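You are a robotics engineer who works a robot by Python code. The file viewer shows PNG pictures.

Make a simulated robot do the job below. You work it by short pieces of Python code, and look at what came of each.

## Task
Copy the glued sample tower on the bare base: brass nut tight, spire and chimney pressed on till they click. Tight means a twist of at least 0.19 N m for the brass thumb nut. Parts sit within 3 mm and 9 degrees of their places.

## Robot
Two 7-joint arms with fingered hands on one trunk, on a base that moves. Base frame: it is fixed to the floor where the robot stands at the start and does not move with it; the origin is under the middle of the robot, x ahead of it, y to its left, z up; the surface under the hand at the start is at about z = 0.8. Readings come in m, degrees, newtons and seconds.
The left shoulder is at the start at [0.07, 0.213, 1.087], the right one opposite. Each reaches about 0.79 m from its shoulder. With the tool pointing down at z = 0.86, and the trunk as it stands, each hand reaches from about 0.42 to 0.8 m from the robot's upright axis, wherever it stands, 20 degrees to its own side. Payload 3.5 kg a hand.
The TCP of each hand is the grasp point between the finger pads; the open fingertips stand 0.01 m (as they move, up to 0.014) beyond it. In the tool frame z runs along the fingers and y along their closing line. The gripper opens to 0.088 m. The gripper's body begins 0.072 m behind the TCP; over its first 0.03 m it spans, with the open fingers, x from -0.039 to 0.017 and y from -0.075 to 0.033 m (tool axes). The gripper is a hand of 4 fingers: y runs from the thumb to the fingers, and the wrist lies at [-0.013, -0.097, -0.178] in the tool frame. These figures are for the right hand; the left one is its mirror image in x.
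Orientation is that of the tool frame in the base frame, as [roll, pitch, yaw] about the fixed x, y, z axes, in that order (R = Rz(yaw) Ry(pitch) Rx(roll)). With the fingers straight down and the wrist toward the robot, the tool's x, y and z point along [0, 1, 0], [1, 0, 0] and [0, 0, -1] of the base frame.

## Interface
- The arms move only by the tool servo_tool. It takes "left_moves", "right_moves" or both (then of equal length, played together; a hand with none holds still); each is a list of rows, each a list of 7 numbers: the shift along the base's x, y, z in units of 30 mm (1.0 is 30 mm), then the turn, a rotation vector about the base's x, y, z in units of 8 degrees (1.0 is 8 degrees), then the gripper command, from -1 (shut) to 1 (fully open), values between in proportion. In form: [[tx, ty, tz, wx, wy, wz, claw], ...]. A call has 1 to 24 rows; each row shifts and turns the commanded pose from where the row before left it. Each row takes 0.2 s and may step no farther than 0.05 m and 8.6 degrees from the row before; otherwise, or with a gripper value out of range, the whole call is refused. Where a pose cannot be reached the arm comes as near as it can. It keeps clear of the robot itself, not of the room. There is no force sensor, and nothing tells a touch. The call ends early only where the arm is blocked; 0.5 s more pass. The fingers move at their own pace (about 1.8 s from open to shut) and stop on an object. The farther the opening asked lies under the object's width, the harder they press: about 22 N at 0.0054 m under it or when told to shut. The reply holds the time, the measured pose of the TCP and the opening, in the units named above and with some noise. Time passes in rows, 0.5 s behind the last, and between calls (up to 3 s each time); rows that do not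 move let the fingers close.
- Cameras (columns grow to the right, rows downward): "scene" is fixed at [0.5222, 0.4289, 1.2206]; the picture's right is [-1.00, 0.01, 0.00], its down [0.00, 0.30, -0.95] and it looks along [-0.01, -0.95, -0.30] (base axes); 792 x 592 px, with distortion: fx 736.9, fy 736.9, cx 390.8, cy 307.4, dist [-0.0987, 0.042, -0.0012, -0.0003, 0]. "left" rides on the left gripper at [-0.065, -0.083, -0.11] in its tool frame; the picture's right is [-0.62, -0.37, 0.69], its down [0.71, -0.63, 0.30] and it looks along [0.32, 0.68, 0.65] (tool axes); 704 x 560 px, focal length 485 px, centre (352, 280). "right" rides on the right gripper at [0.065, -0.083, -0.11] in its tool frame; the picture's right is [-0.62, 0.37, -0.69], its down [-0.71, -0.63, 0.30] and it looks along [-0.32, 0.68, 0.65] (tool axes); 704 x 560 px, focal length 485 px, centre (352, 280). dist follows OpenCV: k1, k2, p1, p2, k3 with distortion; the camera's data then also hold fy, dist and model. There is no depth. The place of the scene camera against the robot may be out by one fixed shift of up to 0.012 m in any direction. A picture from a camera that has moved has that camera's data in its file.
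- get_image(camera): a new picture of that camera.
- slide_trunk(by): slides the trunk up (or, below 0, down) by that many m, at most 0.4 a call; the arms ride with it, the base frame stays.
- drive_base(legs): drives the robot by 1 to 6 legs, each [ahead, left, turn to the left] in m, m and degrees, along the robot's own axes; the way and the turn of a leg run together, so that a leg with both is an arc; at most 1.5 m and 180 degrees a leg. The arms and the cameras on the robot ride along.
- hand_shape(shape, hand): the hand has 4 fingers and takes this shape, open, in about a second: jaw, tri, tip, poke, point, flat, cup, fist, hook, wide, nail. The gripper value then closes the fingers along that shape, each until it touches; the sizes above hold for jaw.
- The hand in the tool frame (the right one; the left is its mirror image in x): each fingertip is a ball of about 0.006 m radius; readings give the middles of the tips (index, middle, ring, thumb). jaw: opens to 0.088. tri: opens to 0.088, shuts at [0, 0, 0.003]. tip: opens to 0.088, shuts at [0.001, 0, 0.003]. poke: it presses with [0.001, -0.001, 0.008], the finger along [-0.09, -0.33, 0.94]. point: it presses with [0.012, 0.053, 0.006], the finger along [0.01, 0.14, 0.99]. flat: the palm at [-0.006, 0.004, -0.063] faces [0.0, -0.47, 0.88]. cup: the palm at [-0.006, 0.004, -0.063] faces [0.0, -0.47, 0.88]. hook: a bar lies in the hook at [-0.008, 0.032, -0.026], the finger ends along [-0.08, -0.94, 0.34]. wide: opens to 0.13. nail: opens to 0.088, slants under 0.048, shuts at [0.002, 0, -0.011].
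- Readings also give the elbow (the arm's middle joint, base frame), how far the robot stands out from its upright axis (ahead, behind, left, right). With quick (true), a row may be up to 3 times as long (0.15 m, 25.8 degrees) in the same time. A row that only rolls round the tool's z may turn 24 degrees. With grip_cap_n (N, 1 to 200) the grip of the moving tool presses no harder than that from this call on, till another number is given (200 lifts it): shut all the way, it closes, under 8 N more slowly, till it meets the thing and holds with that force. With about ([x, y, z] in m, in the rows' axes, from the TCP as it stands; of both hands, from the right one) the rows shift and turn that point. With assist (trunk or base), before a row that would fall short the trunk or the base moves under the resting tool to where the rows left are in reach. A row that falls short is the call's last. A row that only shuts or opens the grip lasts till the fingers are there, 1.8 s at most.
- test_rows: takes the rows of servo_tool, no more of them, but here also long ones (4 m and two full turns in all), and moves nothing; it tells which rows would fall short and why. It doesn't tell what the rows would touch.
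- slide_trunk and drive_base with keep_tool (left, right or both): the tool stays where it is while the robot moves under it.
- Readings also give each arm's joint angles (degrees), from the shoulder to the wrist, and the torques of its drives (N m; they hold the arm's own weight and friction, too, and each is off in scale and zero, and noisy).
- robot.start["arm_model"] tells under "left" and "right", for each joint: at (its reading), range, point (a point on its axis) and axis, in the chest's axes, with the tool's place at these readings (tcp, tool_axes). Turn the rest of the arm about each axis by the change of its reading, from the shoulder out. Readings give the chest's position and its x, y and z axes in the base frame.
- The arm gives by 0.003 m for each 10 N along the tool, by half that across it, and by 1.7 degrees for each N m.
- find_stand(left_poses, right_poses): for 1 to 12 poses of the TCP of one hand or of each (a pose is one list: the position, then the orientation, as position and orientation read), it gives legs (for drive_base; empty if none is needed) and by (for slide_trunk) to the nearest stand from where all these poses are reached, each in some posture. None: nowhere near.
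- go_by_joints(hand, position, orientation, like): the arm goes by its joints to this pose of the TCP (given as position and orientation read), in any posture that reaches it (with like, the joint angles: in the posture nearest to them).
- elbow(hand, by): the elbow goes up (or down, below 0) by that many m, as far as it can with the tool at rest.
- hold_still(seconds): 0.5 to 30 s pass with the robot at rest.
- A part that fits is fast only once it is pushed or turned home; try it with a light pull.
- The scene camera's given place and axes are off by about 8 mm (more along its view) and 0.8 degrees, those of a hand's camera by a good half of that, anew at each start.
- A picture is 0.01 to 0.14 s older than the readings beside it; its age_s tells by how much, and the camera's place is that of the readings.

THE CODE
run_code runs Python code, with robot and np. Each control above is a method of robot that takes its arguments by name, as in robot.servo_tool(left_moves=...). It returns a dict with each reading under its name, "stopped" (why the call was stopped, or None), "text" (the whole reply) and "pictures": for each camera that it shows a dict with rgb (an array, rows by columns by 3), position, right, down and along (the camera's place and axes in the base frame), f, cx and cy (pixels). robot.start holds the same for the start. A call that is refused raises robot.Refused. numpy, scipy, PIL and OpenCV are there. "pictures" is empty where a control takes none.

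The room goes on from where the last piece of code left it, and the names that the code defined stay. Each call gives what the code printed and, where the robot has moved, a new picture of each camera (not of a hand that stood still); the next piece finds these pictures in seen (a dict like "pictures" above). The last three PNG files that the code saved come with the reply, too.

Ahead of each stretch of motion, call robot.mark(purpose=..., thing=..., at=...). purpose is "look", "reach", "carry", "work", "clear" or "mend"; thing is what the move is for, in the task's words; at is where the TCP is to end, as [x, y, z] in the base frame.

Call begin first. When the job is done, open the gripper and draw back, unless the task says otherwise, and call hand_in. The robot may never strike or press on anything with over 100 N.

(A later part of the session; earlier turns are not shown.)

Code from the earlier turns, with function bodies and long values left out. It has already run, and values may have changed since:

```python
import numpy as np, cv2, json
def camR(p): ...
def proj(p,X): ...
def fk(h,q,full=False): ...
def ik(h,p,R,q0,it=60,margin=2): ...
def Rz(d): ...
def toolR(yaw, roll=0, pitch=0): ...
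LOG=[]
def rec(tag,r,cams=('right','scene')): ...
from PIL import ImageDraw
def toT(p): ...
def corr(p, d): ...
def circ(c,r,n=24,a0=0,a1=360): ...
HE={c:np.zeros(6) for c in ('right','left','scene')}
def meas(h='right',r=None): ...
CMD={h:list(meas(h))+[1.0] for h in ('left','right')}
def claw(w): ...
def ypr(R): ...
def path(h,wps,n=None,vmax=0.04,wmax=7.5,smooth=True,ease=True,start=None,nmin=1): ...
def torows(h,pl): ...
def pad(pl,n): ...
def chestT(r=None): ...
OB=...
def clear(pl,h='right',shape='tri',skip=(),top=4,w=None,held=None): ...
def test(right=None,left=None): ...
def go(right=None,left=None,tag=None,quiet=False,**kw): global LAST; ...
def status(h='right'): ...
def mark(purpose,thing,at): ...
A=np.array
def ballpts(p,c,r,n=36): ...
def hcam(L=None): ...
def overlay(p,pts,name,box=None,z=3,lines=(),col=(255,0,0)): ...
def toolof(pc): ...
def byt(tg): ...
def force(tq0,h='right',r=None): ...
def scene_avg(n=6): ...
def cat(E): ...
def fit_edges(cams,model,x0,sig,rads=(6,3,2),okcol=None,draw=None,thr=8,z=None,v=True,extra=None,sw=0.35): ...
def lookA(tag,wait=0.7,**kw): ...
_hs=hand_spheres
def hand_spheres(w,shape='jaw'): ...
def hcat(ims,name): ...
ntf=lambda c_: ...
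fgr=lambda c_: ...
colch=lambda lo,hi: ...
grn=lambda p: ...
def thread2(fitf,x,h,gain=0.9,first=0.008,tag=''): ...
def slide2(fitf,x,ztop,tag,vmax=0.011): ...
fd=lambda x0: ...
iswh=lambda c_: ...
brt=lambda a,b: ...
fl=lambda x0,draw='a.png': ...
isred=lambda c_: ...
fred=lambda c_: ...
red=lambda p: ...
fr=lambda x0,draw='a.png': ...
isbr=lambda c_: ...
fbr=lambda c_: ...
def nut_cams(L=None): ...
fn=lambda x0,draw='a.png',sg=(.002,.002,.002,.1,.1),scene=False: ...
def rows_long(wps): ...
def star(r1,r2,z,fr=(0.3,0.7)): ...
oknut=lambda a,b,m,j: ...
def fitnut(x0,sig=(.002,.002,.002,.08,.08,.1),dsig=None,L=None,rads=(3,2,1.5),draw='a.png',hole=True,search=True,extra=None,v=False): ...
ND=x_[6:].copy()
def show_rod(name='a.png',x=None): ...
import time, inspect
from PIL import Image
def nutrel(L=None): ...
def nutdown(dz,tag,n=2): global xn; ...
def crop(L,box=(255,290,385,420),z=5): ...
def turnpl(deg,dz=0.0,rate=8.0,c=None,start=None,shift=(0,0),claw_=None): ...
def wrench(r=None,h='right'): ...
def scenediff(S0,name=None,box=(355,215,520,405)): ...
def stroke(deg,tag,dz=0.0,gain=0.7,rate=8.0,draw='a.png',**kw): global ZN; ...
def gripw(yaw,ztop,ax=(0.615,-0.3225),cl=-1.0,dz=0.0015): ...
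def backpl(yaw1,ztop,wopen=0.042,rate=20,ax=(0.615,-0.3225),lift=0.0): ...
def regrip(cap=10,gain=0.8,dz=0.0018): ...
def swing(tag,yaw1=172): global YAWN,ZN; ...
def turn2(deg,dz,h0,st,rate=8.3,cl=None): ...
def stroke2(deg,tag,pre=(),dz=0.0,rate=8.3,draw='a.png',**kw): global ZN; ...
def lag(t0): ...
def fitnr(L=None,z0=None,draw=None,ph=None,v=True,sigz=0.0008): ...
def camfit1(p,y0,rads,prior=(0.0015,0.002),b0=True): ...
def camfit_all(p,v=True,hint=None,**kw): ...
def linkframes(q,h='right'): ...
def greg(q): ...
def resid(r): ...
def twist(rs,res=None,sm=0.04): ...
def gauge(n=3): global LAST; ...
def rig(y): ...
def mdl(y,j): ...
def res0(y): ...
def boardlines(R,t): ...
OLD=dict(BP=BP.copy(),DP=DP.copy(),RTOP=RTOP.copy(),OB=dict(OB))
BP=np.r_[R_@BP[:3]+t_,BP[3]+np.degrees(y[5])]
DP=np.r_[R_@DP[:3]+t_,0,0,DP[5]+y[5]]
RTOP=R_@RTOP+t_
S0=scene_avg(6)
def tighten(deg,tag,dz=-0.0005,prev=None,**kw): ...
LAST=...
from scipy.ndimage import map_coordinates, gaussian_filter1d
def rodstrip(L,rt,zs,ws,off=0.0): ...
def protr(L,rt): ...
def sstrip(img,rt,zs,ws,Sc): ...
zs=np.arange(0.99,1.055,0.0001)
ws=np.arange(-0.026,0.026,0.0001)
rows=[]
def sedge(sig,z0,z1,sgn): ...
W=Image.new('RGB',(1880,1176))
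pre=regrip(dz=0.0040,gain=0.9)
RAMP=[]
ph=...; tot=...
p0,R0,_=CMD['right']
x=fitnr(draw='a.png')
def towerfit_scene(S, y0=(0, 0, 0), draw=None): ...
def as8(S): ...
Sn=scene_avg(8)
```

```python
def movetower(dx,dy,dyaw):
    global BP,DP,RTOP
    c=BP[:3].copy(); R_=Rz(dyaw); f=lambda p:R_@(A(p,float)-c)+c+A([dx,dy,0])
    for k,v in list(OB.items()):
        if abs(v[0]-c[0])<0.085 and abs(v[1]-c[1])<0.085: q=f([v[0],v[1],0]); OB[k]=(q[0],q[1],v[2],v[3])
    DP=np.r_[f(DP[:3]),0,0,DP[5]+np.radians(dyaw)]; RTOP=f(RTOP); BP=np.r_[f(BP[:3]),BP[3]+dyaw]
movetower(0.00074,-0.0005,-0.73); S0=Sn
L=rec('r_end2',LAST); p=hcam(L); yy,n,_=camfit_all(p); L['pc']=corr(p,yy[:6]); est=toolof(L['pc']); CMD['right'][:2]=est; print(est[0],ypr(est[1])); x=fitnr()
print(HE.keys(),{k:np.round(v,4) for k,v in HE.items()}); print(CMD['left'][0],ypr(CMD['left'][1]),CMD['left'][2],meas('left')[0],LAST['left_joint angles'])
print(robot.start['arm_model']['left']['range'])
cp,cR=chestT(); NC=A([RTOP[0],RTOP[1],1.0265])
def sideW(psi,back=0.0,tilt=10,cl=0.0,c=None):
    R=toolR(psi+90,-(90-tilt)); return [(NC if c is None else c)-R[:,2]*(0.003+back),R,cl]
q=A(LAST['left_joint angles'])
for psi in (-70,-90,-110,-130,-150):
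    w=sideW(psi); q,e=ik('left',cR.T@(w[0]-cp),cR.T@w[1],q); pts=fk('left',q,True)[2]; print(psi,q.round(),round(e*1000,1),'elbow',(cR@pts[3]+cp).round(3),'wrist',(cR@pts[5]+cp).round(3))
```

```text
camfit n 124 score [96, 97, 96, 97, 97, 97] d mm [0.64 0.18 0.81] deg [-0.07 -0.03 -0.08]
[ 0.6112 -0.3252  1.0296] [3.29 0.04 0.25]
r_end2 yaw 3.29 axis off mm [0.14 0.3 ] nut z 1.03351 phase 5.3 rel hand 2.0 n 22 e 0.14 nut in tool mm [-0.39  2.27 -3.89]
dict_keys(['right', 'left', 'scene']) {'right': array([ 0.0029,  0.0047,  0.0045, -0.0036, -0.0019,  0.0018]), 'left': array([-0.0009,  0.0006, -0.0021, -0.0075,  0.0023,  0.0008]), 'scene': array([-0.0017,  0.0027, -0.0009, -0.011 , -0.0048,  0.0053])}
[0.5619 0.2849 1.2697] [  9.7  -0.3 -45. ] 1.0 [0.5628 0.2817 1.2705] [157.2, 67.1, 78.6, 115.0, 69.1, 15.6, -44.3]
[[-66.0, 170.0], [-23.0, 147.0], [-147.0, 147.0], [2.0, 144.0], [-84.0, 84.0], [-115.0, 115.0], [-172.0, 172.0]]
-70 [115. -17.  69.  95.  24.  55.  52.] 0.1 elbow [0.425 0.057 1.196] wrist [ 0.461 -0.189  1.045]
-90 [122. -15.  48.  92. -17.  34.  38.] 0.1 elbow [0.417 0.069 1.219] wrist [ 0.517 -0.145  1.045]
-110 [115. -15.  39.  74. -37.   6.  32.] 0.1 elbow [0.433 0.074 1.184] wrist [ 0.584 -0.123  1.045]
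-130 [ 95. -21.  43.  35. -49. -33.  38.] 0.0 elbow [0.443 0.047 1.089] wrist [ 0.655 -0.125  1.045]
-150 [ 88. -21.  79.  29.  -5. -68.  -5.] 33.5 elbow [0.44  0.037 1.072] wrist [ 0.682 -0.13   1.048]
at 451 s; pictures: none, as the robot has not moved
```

```python
def hs2(w,shape,h='right'):
    S_=[]; y=w/2+0.006
    def cap(a,b,r,n=4):
        for t in np.linspace(0,1,n): S_.append(np.r_[np.array(a)*(1-t)+np.array(b)*t,r])
    act={'tip':[(0.0,0.010)],'tri':[(0.007,0.010),(-0.007,-0.009)]}[shape]; cur={'tip':[-0.008,-0.023],'tri':[-0.023]}[shape]
    for xt,xm in act:
        dip=(xt*0.85+xm*0.15,y+0.0095,-0.008); pip=(xt*0.5+xm*0.5,0.025+0.72*w/2,-0.030)
        cap((xt,y,0.003),dip,0.0062,4); cap(dip,pip,0.0068,4); cap(pip,(xm,0.026,-0.064),0.0078)
    for xm in cur: cap((xm,0.026,-0.064),(xm,0.018,-0.029),0.007); cap((xm,0.018,-0.029),(xm,-0.004,-0.031),0.0065,5); cap((xm,-0.004,-0.031),(xm,-0.006,-0.05),0.0062,3)
    ip=(0.0,-y-0.0062,-0.014); mcp=(0.002,-0.028-0.45*w/2,-0.045)
    cap((0,-y,0.003),ip,0.0064,5); cap(ip,mcp,0.0078,5); cap(mcp,(0.005,-0.028,-0.075),0.013)
    S_=np.vstack([S_,_hs(w,'tri')[-19:]])
    if h=='left': S_[:,0]*=-1
    return S_
def wsph(wp,shape,h,w=None):
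    S_=hs2((wp[2]+1)*0.044 if w is None else w,shape,h); return np.c_[S_[:,:3]@wp[1].T+wp[0],S_[:,3]]
def handgap(a,b):
    D=np.linalg.norm(a[:,None,:3]-b[None,:,:3],axis=2)-a[:,None,3]-b[None,:,3]; i,j=np.unravel_index(D.argmin(),D.shape); return round(D.min()*1000,1),int(i),int(j)
TPROF=A([(0,1.0442),(0.003,1.0442),(0.003,1.0331),(0.013,1.0331),(0.013,1.021),(0.0105,1.021),(0.024,1.0085),(0.024,1.0),(0.016,1.0),(0.016,0.972),(0.029,0.972),(0.029,0.93),(0,0.93)])
def towergap(S_,skipnut=False):
    r=np.hypot(S_[:,0]-RTOP[0],S_[:,1]-RTOP[1]); P_=np.c_[r,S_[:,2]]; best=np.full(len(P_),9.); pr=TPROF[5:] if skipnut else TPROF
    for a,b in zip(pr[:-1],pr[1:]):
        t=np.clip((P_-a)@(b-a)/((b-a)@(b-a)),0,1); best=np.minimum(best,np.linalg.norm(P_-a-t[:,None]*(b-a),axis=1))
    d=best-S_[:,3]; return round(d.min()*1000,1),int(d.argmin())
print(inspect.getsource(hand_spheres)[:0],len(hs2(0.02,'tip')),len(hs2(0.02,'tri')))
for tilt in (5,10,15,20):
    a=wsph(sideW(-75,0,tilt),'tip','left',0.020); o=[]
    for dy in (-20,-10,0,10,20):
        o.append((dy,handgap(a,wsph(gripw(105+dy,1.0331,RTOP[:2],dz=0.004),'tri','right',0.019)),handgap(a,wsph(gripw(-75+dy,1.0331,RTOP[:2],dz=0.004),'tri','right',0.019))))
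    print(tilt,'tower',towergap(a[4:],True),o)
wl=sideW(-75,0.05,10,claw(0.05)); wr=gripw(100,1.0331,RTOP[:2],claw(0.044),dz=-0.028)
pL=path('left',[[A([0.565,0.0,1.17]),sideW(-70,0,30)[1],claw(0.07)],[sideW(-75,0.11,10)[0]+A([0,0,0.012]),wl[1],claw(0.05)],wl],vmax=0.042,wmax=7.5)
p0,R0,c0=CMD['right']; pR=path('right',[[p0+A([0,0,0.012]),toolR(12),c0],[wr[0],toolR(50),c0],wr],n=len(pL)-2)
print(len(pL)); test(right=pR,left=pL); clear(pL,'left','tip'); print([towergap(wsph(w,'tri','right'))[0] for w in pR]); print([handgap(wsph(a,'tip','left'),wsph(b,'tri','right'))[0] for a,b in zip(pL,pad(pR,len(pL)))])
```

```text
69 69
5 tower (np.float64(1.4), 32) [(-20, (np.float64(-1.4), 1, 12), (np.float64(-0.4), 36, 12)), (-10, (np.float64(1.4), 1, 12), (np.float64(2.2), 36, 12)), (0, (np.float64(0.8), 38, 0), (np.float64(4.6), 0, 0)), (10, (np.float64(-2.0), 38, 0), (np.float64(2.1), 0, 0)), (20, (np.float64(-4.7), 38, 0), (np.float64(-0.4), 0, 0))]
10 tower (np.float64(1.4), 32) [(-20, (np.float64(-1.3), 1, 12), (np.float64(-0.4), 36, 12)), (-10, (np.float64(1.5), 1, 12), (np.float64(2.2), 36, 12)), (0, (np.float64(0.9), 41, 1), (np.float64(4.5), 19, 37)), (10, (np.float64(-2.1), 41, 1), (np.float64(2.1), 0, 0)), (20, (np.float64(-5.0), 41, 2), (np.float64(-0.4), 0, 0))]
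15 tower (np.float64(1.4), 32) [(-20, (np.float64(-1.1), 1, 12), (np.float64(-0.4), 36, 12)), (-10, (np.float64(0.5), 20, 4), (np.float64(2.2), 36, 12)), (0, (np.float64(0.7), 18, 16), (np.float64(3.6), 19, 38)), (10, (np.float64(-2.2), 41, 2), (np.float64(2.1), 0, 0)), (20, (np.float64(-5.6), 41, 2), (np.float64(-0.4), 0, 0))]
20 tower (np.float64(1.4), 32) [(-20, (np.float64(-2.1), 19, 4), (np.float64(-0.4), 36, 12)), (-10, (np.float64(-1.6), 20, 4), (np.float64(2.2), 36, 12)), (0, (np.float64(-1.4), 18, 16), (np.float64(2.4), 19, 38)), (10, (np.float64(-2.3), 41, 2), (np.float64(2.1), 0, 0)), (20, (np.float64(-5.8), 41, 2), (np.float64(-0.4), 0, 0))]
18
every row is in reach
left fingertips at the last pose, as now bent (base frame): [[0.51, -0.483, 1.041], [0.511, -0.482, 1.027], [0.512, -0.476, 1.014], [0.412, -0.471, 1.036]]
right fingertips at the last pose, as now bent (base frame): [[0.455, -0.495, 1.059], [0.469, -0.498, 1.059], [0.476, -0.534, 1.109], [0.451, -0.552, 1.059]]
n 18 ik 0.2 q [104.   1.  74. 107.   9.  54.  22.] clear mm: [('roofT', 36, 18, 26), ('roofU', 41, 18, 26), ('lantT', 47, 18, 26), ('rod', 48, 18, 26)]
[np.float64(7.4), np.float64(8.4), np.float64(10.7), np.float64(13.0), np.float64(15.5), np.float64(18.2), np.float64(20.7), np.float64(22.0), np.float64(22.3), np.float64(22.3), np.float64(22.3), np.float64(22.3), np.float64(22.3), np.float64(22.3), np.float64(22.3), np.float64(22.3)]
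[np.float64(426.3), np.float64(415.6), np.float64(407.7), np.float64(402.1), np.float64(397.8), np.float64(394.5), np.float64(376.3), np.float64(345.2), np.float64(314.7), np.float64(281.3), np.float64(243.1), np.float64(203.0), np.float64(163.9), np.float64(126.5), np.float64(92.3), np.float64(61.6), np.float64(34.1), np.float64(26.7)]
at 451 s; pictures: scene
```

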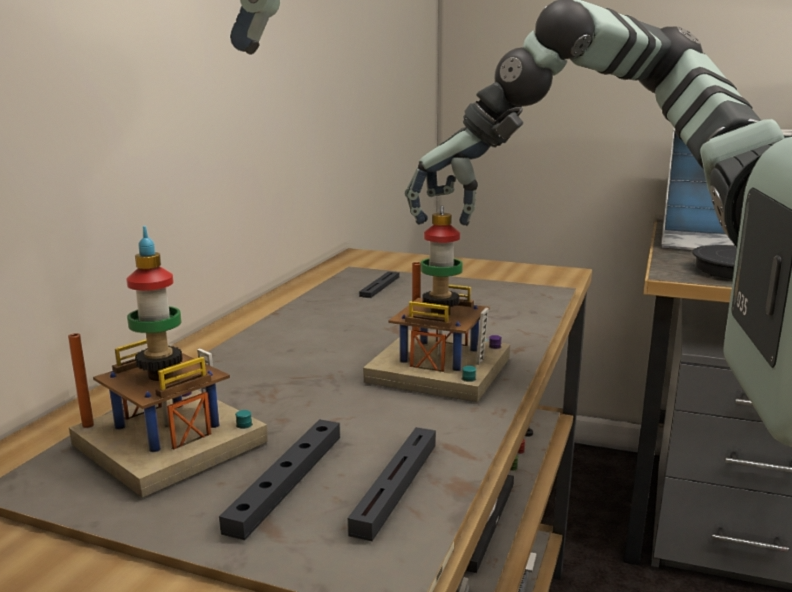

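```python
def armpts(h,w,q):
    cp,cR=chestT(); q,e=ik(h,cR.T@(w[0]-cp),cR.T@w[1],q); pts=fk(h,q,True)[2]@cR.T+cp; return q,e,pts
for psi0,ry0 in ((-60,-55),(-75,100)):
    wl=sideW(psi0,0.05,10,claw(0.05)); wr=gripw(ry0,1.0331,RTOP[:2],claw(0.044),dz=-0.028)
    pL=[[A([0.565,0.0,1.17]),sideW(psi0,0,30)[1],claw(0.07)],[sideW(psi0,0.11,10)[0]+A([0,0,0.012]),wl[1],claw(0.05)],wl]+[sideW(psi0-d,0,10,claw(0.02)) for d in (0,15,30,45)]
    pR=[[CMD['right'][0]+A([0,0,0.02]),toolR(ry0*0.3),0],wr,wr]+[gripw(ry0-d,1.0331,RTOP[:2],claw(0.02),dz=0.004) for d in (0,22,42,60)]
    print(psi0,ry0); test(right=pR,left=pL)
    ql=A(LAST['left_joint angles']); qr=A(LAST['right_joint angles'])
    for a,b in zip(pL,pR):
        ql,el,Pl=armpts('left',a,ql); qr,er,Pr=armpts('right',b,qr)
        sl=np.vstack([np.linspace(Pl[1],Pl[3],8),np.linspace(Pl[3],Pl[5],8)]); sr=np.vstack([np.linspace(Pr[1],Pr[3],8),np.linspace(Pr[3],Pr[5],8)])
        print('  ',ql.round(),qr.round(),'arm-arm',np.linalg.norm(sl[:,None]-sr[None],axis=2).min().round(3),handgap(wsph(a,'tip','left'),wsph(b,'tri','right'))[0])
```

```text
-60 -55
every row is in reach
left fingertips at the last pose, as now bent (base frame): [[0.496, -0.556, 1.032], [0.498, -0.555, 1.018], [0.501, -0.551, 1.005], [0.417, -0.496, 1.027]]
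right fingertips at the last pose, as now bent (base frame): [[0.443, -0.547, 1.027], [0.433, -0.537, 1.027], [0.448, -0.503, 1.077], [0.479, -0.502, 1.027]]
   [141.  43.  85. 130.  59.  13.  49.] [159.  50.  49. 122.  82.  -5.  -4.] arm-arm 0.417 179.1
   [133. -19.  75. 118.  77.  55. 113.] [160.  23.  35. 112.  82. -22.  31.] arm-arm 0.233 66.2
   [119. -21.  77. 102.  67.  60.  90.] [160.  23.  35. 112.  82. -22.  31.] arm-arm 0.225 29.2
   [105. -21.  81.  90.  49.  65.  58.] [157.  24.  35. 116.  80. -18.  36.] arm-arm 0.195 3.8
   [119. -16.  62.  96.  12.  50.  49.] [152.  14.  30. 105.  82. -31.  49.] arm-arm 0.2 4.0
   [122. -15.  47.  92. -17.  34.  38.] [148.   4.  20.  95.  82. -47.  57.] arm-arm 0.205 3.3
   [117. -15.  40.  80. -34.  14.  33.] [143.  -5.   8.  85.  82. -63.  60.] arm-arm 0.208 2.6
-75 100
every row is in reach
left fingertips at the last pose, as now bent (base frame): [[0.487, -0.565, 1.032], [0.489, -0.565, 1.018], [0.493, -0.561, 1.005], [0.426, -0.487, 1.027]]
right fingertips at the last pose, as now bent (base frame): [[0.481, -0.507, 1.027], [0.485, -0.52, 1.027], [0.457, -0.545, 1.077], [0.429, -0.532, 1.027]]
   [134.  51.  86. 125.  45.   3.  26.] [159.  68.  52. 116.  70. -16. -60.] arm-arm 0.426 268.5
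   [107.  13.  77. 119.  12.  54.  23.] [ 150.   47.   36.   81.   67.  -71. -144.] arm-arm 0.312 63.4
   [103.   1.  75. 107.   9.  54.  21.] [ 150.   47.   36.   81.   67.  -71. -144.] arm-arm 0.288 26.7
   [101.  -8.  76.  96.  10.  52.  21.] [ 146.   51.   39.   85.   65.  -65. -141.] arm-arm 0.274 2.6
   [105.  -5.  67.  92.  -7.  31.  15.] [ 148.   64.   49.   96.   65.  -46. -115.] arm-arm 0.328 1.2
   [103.  -4.  64.  82. -15.   7.  12.] [151.  70.  53. 106.  66. -31. -93.] arm-arm 0.331 -0.2
   [ 99.  -8.  63.  65. -20. -19.  12.] [153.  72.  55. 114.  68. -19. -73.] arm-arm 0.329 -1.1
at 451 s; pictures: scene
```

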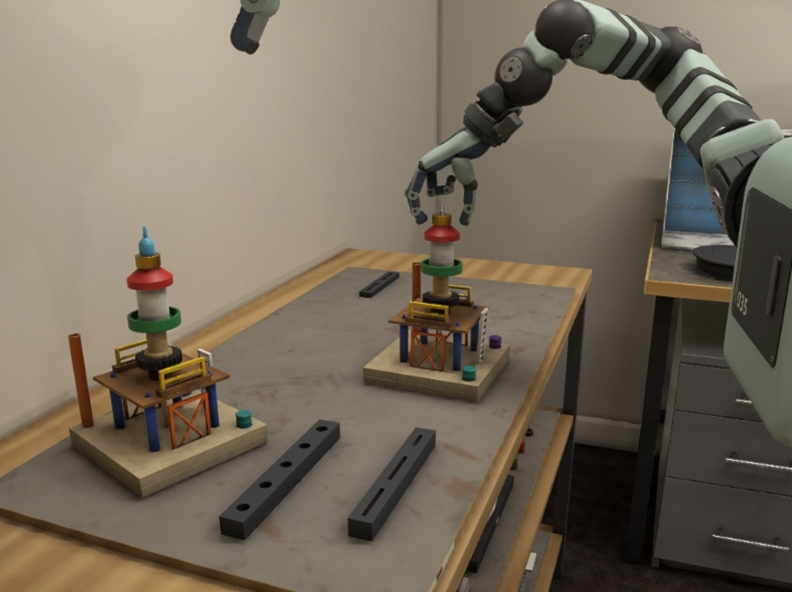

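```python
PSI=-66; wl=sideW(PSI,0.045,10,claw(0.05)); wr=gripw(-58,1.0331,RTOP[:2],claw(0.044),dz=-0.028)
mark('reach','brass nut',wl[0])
LAST=robot.hand_shape(shape='tip',hand='left'); print(LAST['left_fingertips'],LAST['left_grip_width'],LAST['stopped'])
CMD['left'][0]=(CMD['left'][0]+meas('left')[0])/2
pL=path('left',[[A([0.565,0.0,1.17]),sideW(PSI,0,30)[1],claw(0.07)],[sideW(PSI,0.11,10)[0]+A([0,0,0.012]),wl[1],claw(0.05)],wl],vmax=0.042,wmax=7.5)
p0,R0,c0=CMD['right']; pR=path('right',[[p0+A([0,0,0.012]),toolR(-3),c0],[wr[0],toolR(-30),c0],wr],n=12)
print(len(pL),min(handgap(wsph(a,'tip','left'),wsph(b,'tri','right'))[0] for a,b in zip(pL,pad(pR,len(pL)))),min(towergap(wsph(w,'tri','right'))[0] for w in pR)); clear(pL,'left','tip')
t_=robot.test_rows(right_moves=torows('right',pad(pR,len(pL))),left_moves=torows('left',pL))['text']; print(t_.split('\n')[0])
if t_.startswith('every row'):
    go(right=pR,left=pL,quiet=True); status('left'); L=lookA('s0'); L['p']['left']=robot.get_image(camera='left')['pictures']['left']; x=fitnr(draw='a.png'); print(LAST['left_fingertips'])
```

```text
[[-0.0008, 0.0487, 0.0021], [0.0065, -0.0032, -0.0387], [0.0212, -0.0054, -0.0448], [0.0002, -0.0505, 0.0016]] 0.0871 None
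18 26.5 7.4
n 18 ik 0.1 q [119. -14.  72. 105.  42.  60.  68.] clear mm: [('roofT', 32, 18, 26), ('roofU', 37, 18, 26), ('lantT', 43, 18, 26), ('rod', 44, 18, 26)]
every row is in reach
t456.7 left at [ 0.5943 -0.2836  1.0345] ypr [ 23.8 -79.9  -0.1] err mm [ 0.2 -1.  -0.3] deg [ 0.1   0.02 -0.1 ] w 0.0499 
  q [118.2, -13.0, 73.2, 105.7, 42.9, 60.7, 67.6] tq [11.36, 4.15, 4.77, -2.1, -0.35, 0.62, -0.06] elb [0.422 0.07  1.212] chest [ 0.1267 -0.1013  1.0875]
  camfit n 96 score [86, 82, 85, 83, 83, 84] d mm [-0.38 -0.57  0.65] deg [ 0.11 -0.04 -0.03]
[s0] pose [ 0.6141 -0.3243  1.0601] [-58.11  -0.3   -0.15] | est-cmd mm [ 1.1   0.47 -0.96] deg [-0.28  0.18 -0.11] w 0.0441 q [164.  14.  26. 112.  72. -28.  36.]
s0 yaw -58.11 axis off mm [-0.11  0.13] nut z 1.03298 phase 5.4 rel hand 3.5 n 25 e 0.09 nut in tool mm [-1.27  0.58 27.17]
[[0.0002, 0.0316, 0.0029], [0.007, -0.0037, -0.0395], [0.0216, -0.0068, -0.047], [0.0003, -0.0317, 0.0023]]
at 457 s; pictures: scene, right, left, a.png
```

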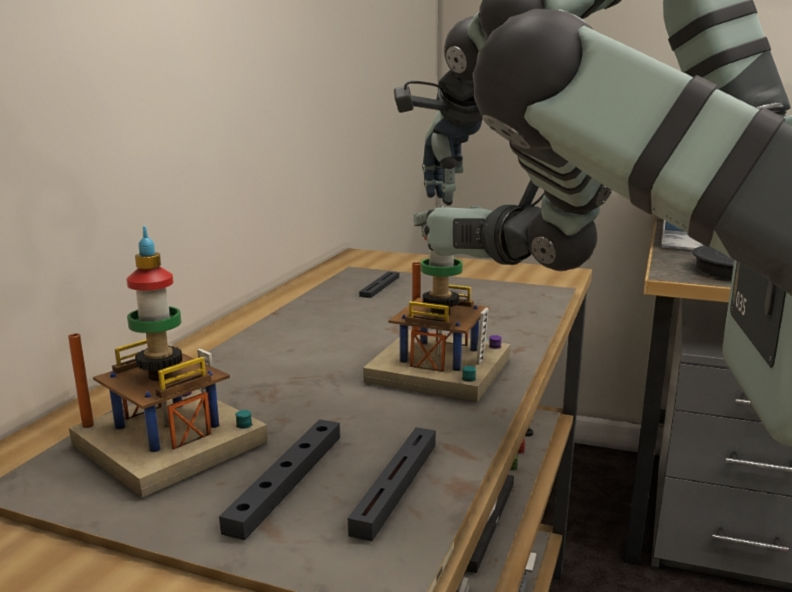

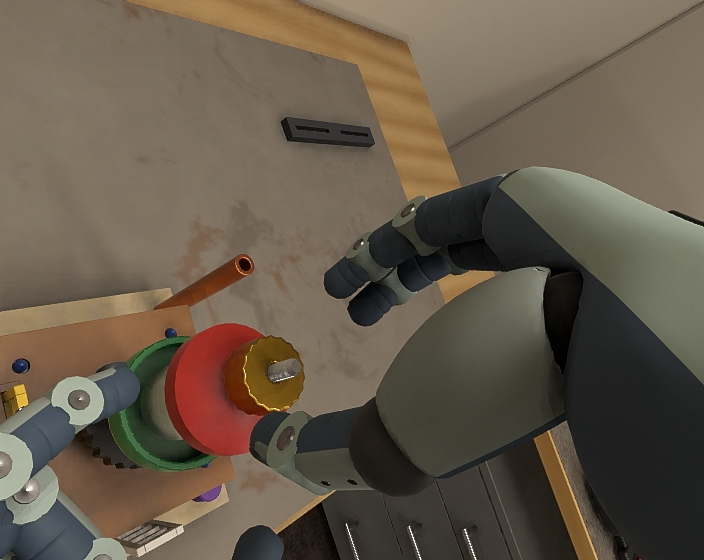

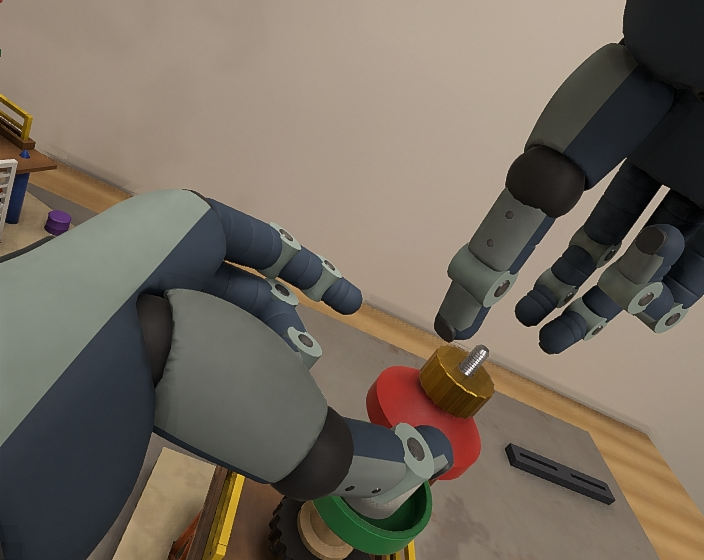

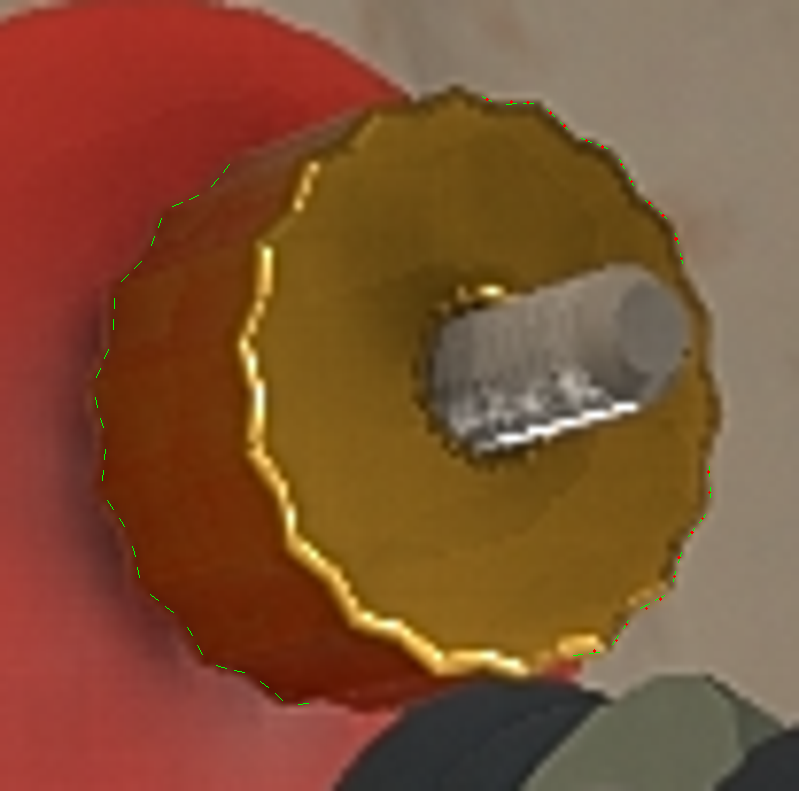

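```python
L=LOG[-1]; pr=L['pc']; pl_=corr(toT(L['p']['left']),HE['left']); tl,Rl=meas('left'); tr,Rr=toolof(pr)
def tipsT(h,tp,R,idx,r=None): return [tp+R@A((r or LAST)[h+'_fingertips'][k]) for k in idx]
LT=tipsT('left',tl,Rl,(0,3)); RTp=tipsT('right',tr,Rr,(0,1,3))
nutpts=np.vstack([circ([RTOP[0],RTOP[1],z],0.0128,36)[0] for z in (1.0331,1.0211)]+[circ(RTOP,0.002,12)[0]])
a=overlay(pr,np.vstack([ballpts(pr,c,0.006,24) for c in LT+RTp]),None,(60,240,400,560),3)
b=overlay(pl_,np.vstack([ballpts(pl_,c,0.006,24) for c in LT+RTp]+[proj(pl_,nutpts)]),None,(300,250,620,500),3)
hcat([a,b],'a.png')
```

```text
at 457 s; pictures: a.png
```

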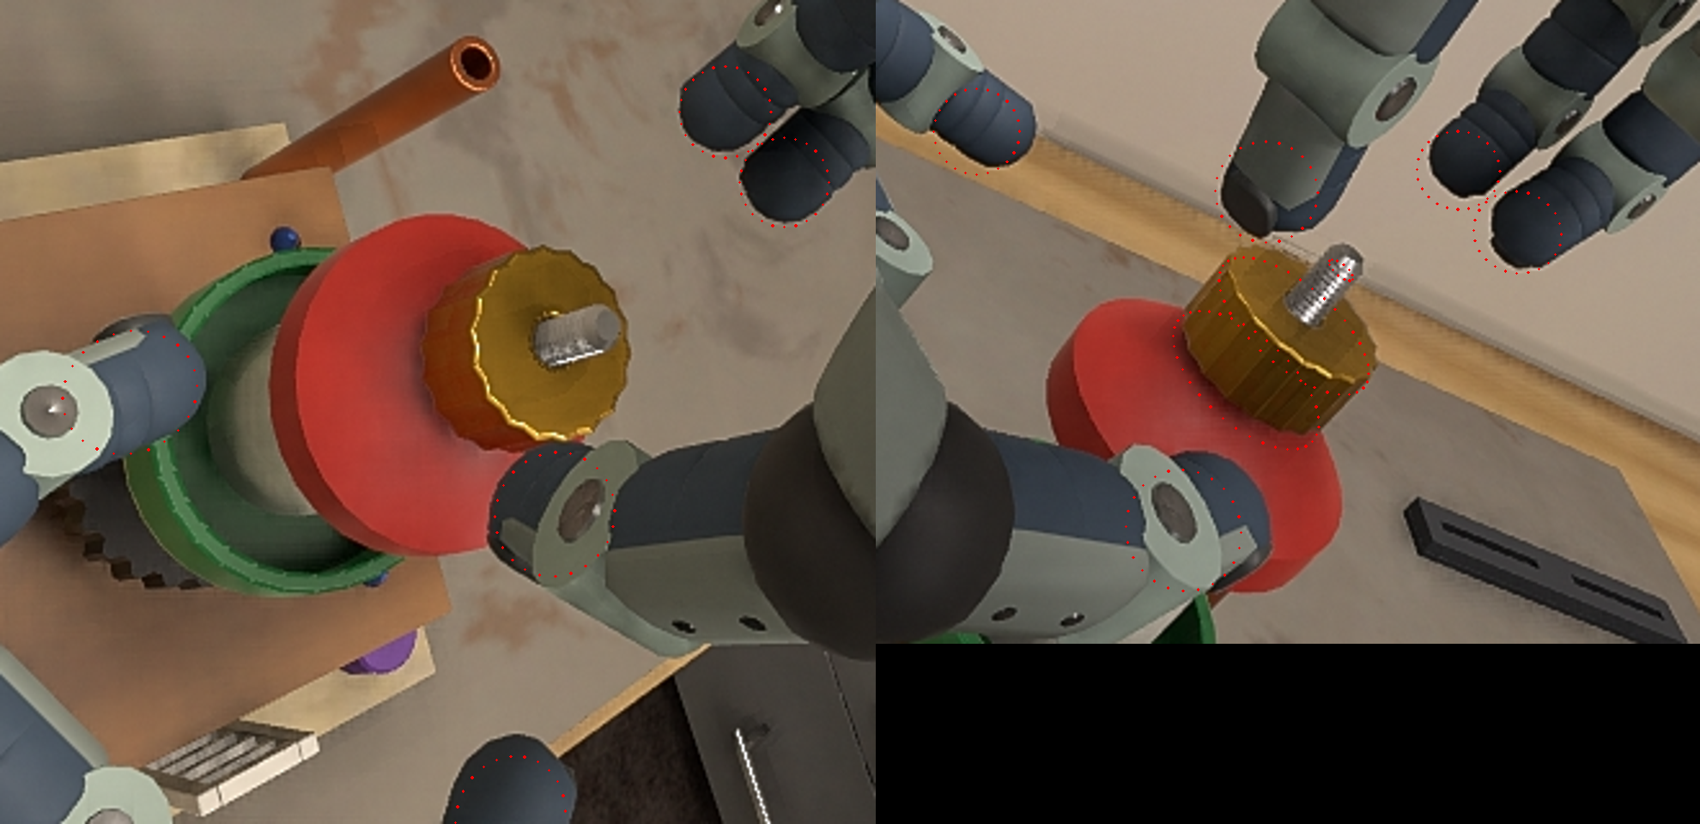

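```python
def lookB(tag,v=True):
    L=rec(tag,LAST,cams=('right','left','scene')); p=hcam(L); yy,n,_=camfit_all(p,v=v); L['pc']=corr(p,yy[:6]); L['pl']=corr(toT(L['p']['left']),HE['left']); L['cmd']=CMD['right'][:2]; L['cmdL']=list(CMD['left']); return L
def showB(L,name='b.png',d=0):
    pr=L['pc']; pl_=L['pl']; tl,Rl=meas('left',L['r']); tr,Rr=toolof(pr)
    LT=tipsT('left',tl+d,Rl,(0,3),L['r'])
    a=overlay(pr,np.vstack([ballpts(pr,c,0.006,24) for c in LT]),None,(150,270,410,530),3.6)
    b=overlay(pl_,np.vstack([ballpts(pl_,c,0.006,24) for c in LT]+[proj(pl_,nutpts)]),None,(260,240,520,500),3.6)
    hcat([a,b],name)
wl=sideW(PSI,0.004,10,claw(0.046)); pL=path('left',[wl],vmax=0.014)
print([towergap(wsph(w,'tip','left')) for w in pL],handgap(wsph(wl,'tip','left'),wsph(CMD['right'],'tri','right')))
go(left=pL,quiet=True); status('left'); L=lookB('s1'); showB(L); print(LAST['left_fingertips'])
```

```text
[(np.float64(28.3), 36), (np.float64(19.1), 36), (np.float64(11.8), 36), (np.float64(9.9), 36)] (np.float64(20.5), 20, 36)
t457.8 left at [ 0.611  -0.3202  1.0271] ypr [ 23.8 -79.9  -0.1] err mm [ 0.5 -0.8 -0.6] deg [ 0.1   0.02 -0.1 ] w 0.0457 
  q [114.2, -18.0, 73.0, 95.2, 36.6, 58.5, 58.8] tq [11.64, 3.77, 5.15, -2.0, -0.6, 0.6, -0.06] elb [0.427 0.048 1.19 ] chest [ 0.1269 -0.1015  1.0876]
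  camfit n 79 score [69, 70, 69, 69, 70, 69] d mm [ 0.55 -0.92 -0.84] deg [ 0.09  0.   -0.02]
[[-0.0001, 0.0297, 0.0027], [0.007, -0.0037, -0.0395], [0.0216, -0.0068, -0.047], [0.0002, -0.0301, 0.0031]]
at 458 s; pictures: scene, left, b.png
```

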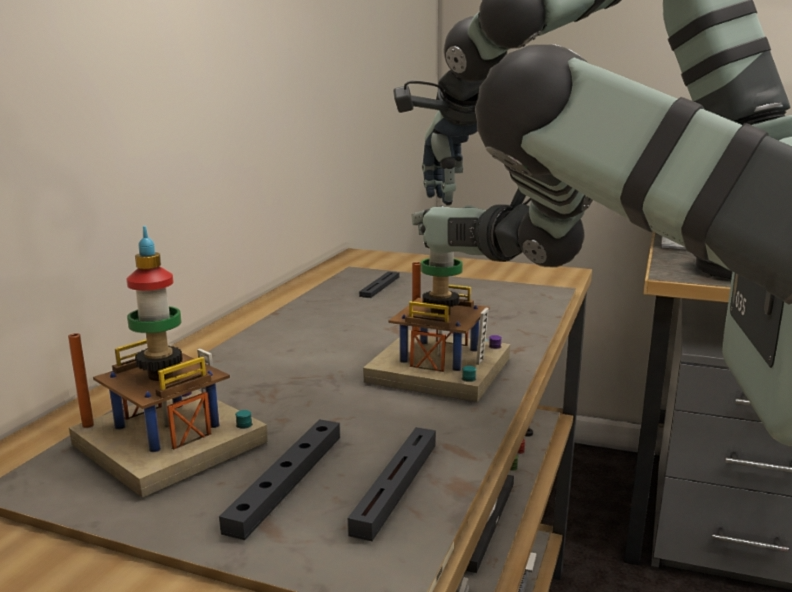

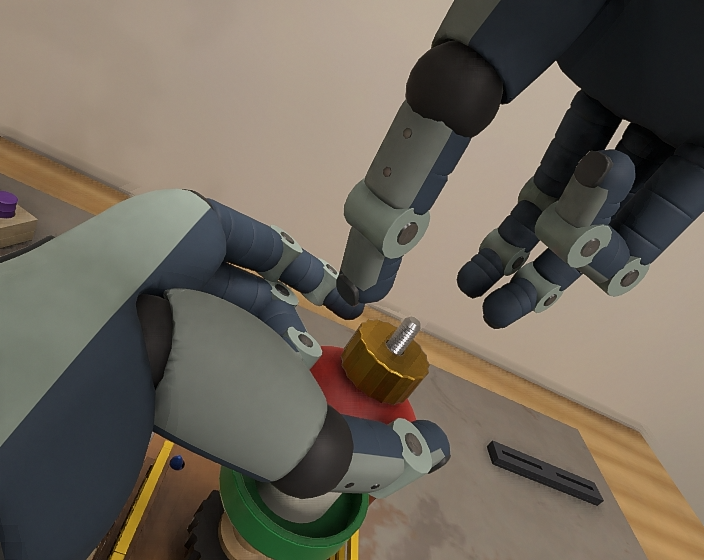

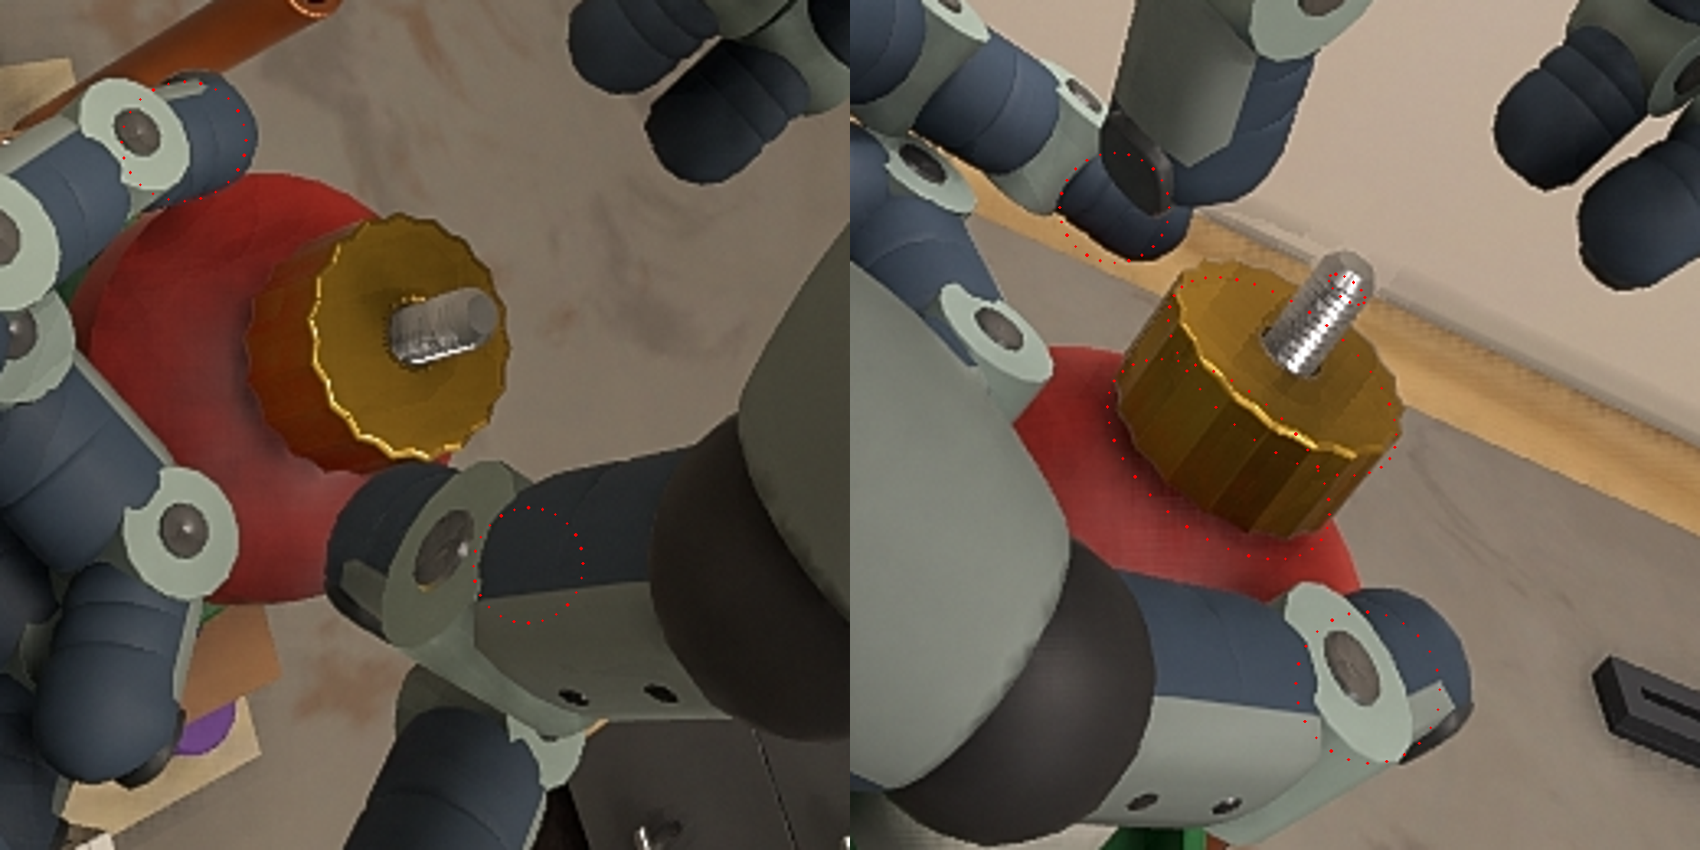

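```python
TIPN=lambda w:(A([0,w/2+0.0063,0.003]),A([0,-w/2-0.0068,0.0022]))
def ballarc(p,c,dirw,r=0.006,span=55,n=11):
    d=A(c)-p['position']; D=np.linalg.norm(d); d/=D; a=dirw-d*(dirw@d); a/=np.linalg.norm(a); b=np.cross(d,a); t=np.radians(np.linspace(-span,span,n))[:,None]
    return A(c)+r*(np.cos(t)*a+np.sin(t)*b),-np.sin(t)*a+np.cos(t)*b
def nutmodel(p,ph,z=1.0331):
    d_=(p['position']-RTOP)[:2]; d_/=np.linalg.norm(d_); e_=A([-d_[1],d_[0]]); R=Rz(ph); PP=(star(1,1,0)[0]@R.T)[:,:2]; P0=PP@d_; far=(P0<-0.12)&(abs(PP@e_)>0.36); near=P0>0.3
    a=star(ND[0],ND[1],-ND[4]); b=star(ND[0],ND[1],-ND[2]+ND[4]); P_,T_=cat([(a[0][far],a[1][far]),(b[0][near],b[1][near])]); return P_@R.T+A([RTOP[0],RTOP[1],z]),T_@R.T
def nutoff_left(L,ph,draw=None):
    p=L['pl']; P_,T_=nutmodel(p,ph); B=camR(p)
    okc=lambda a,b,m,j:(isbr(a)^isbr(b))
    md=lambda y,j:((P_-RTOP)@Rz(np.degrees(y[3])).T+RTOP+B.T@y[:3],T_)
    return fit_edges([p],md,[0,-0.001,0,0],[.002,.002,.002,.06],rads=(5,3,2,1.5),okcol=okc,thr=5,v=False,draw=draw)
def tipoff(p,c,dirw,y0=(0,0),draw=None,r=0.0058):
    B=camR(p); P_,T_=ballarc(p,c,dirw,r)
    return fit_edges([p],lambda y,j:(P_+B[:2].T@y,T_),y0,[.002,.002],rads=(4,2.5,1.5),thr=8,v=False,draw=draw)
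for t in ('s0','s1'):
    L=byt(t); L.setdefault('pl',corr(toT(L['p']['left']),HE['left'])); tl,Rl=meas('left',L['r']); w=0.050 if t=='s0' else 0.046; ti,tt=[tl+Rl@v for v in TIPN(w)]
    di=Rl@A([0,-0.75,0.65]); dt=Rl@A([0,0.6,0.8])
    print(t,'nut in L cam',(nutoff_left(L,5.4,draw='a.png')*[1000,1000,1000,57.3]).round(2),'index in L',(tipoff(L['pl'],ti,di,(0.0015,-0.0005))*1000).round(2),'thumb in L',(tipoff(L['pl'],tt,dt,(0.0015,-0.001),draw='b.png')*1000).round(2),'index in R',(tipoff(L['pc'],ti,di,(0.0007,-0.0005),draw='c.png')*1000).round(2))
print(camR(L['pl'])@Rl); print(camR(L['pc'])@Rl)
```

```text
s0 nut in L cam [ 0.83 -2.55 -2.67  0.11] index in L [ 2.24 -0.87] thumb in L [ 1.99 -2.11] index in R [ 0.8 -1. ]
s1 nut in L cam [ 0.59 -2.35 -2.93  0.39] index in L [ 2.5  -0.31] thumb in L [ 2.15 -1.8 ] index in R [ 1.05 -0.58]
[[-0.6219 -0.3699  0.6903]
 [ 0.7113 -0.6355  0.3002]
 [ 0.3276  0.6777  0.6583]]
[[-0.7635 -0.5611  0.3198]
 [ 0.3893 -0.7949 -0.4653]
 [ 0.5153 -0.2308  0.8253]]
at 458 s; pictures: a.png, b.png, c.png
```

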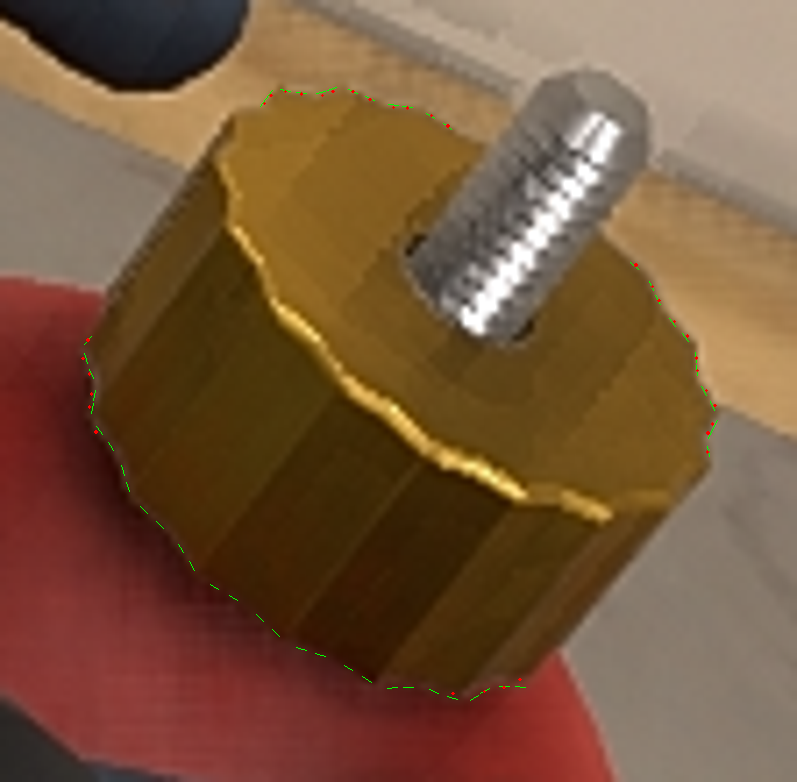

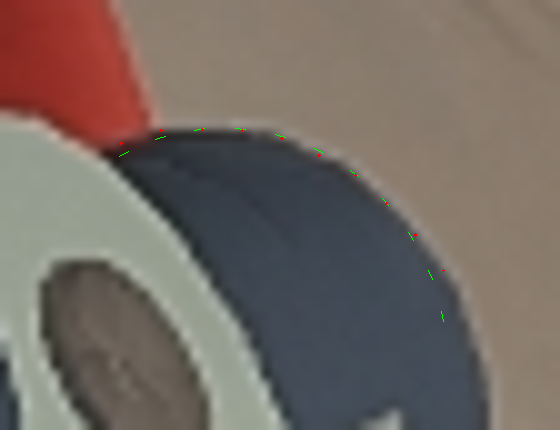

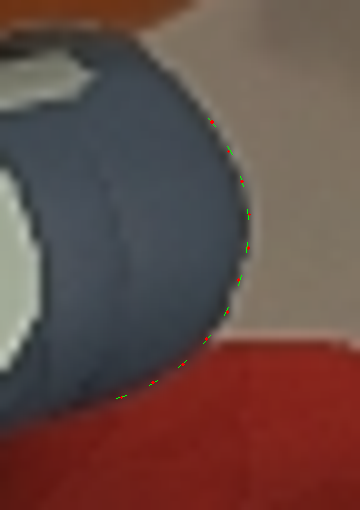

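```python
HE['left0']=HE['left'].copy(); HE['left']=HE['left']+A([-0.0019,0.0010,-0.0005,0,0,0])
tqL0=A(LAST['left_joint torques'])
pl0,Rl0,_=CMD['left']; CMD['left'][0]=pl0+Rl0@A([0.0007,0.0004,0.0026])
wl=sideW(PSI,-0.0002,10,claw(0.036)); mark('work','brass nut',wl[0])
go(left=[wl,[wl[0],wl[1],claw(0.014)]],quiet=True,grip_cap_n=14); status('left'); L=lookB('s2'); showB(L); print(LAST['left_fingertips'],'F',force(tqL0,'left').round(1))
def nutinleft(L,ph,draw=None,v=True):
    y=nutoff_left(L,ph,draw); p=L['pl']; B=camR(p); c=A([RTOP[0],RTOP[1],1.027]); u=B@(c-p['position']); lat=y[:2]-u[:2]/u[2]*y[2]
    tl,Rl=meas('left',L['r']); X=c+B[:2].T@lat; ray=(X-p['position'])/np.linalg.norm(X-p['position'])
    h=Rl.T@(X-tl); ray=Rl.T@ray; h=h-ray*(h[1]/ray[1])*0.7
    if v: print('nut centre in left tool mm',(h*1000).round(2),'phase',round((ph+np.degrees(y[3]))%20,1))
    return h,(ph+np.degrees(y[3]))%20
nutinleft(L,5.4,'a.png'); fitnr(); scenediff(S0);
```

```text
t459.5 left at [ 0.6126 -0.3227  1.0299] ypr [ 23.8 -79.9  -0.1] err mm [0.4 0.5 2.9] deg [ 0.1   0.02 -0.1 ] w 0.0222 
  q [113.0, -17.6, 74.0, 94.8, 36.2, 58.9, 56.6] tq [11.57, 3.45, 5.0, -1.41, -0.41, 0.43, -0.1] elb [0.429 0.051 1.187] chest [ 0.1288 -0.102   1.0873]
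  camfit n 90 score [82, 82, 82, 83, 81, 83] d mm [-0.49 -0.72  0.07] deg [ 0.13 -0.04 -0.03]
[[0.0001, 0.0163, 0.0027], [0.0066, -0.0035, -0.0443], [0.021, -0.0054, -0.0514], [-0.0002, -0.0173, 0.0028]] F [-1.8  1.4 -0.3]
nut centre in left tool mm [0.8  0.19 2.3 ] phase 5.7
s2 yaw -58.09 axis off mm [-0.12  0.09] nut z 1.03289 phase 5.5 rel hand 3.6 n 23 e 0.1 nut in tool mm [-1.37  0.84 27.37]
scene shift px (board, top): [(array([-0.02,  0.08], dtype=float32), 0.942), (array([0.1 , 0.31], dtype=float32), 0.708)]
at 459 s; pictures: scene, left, b.png, a.png
```

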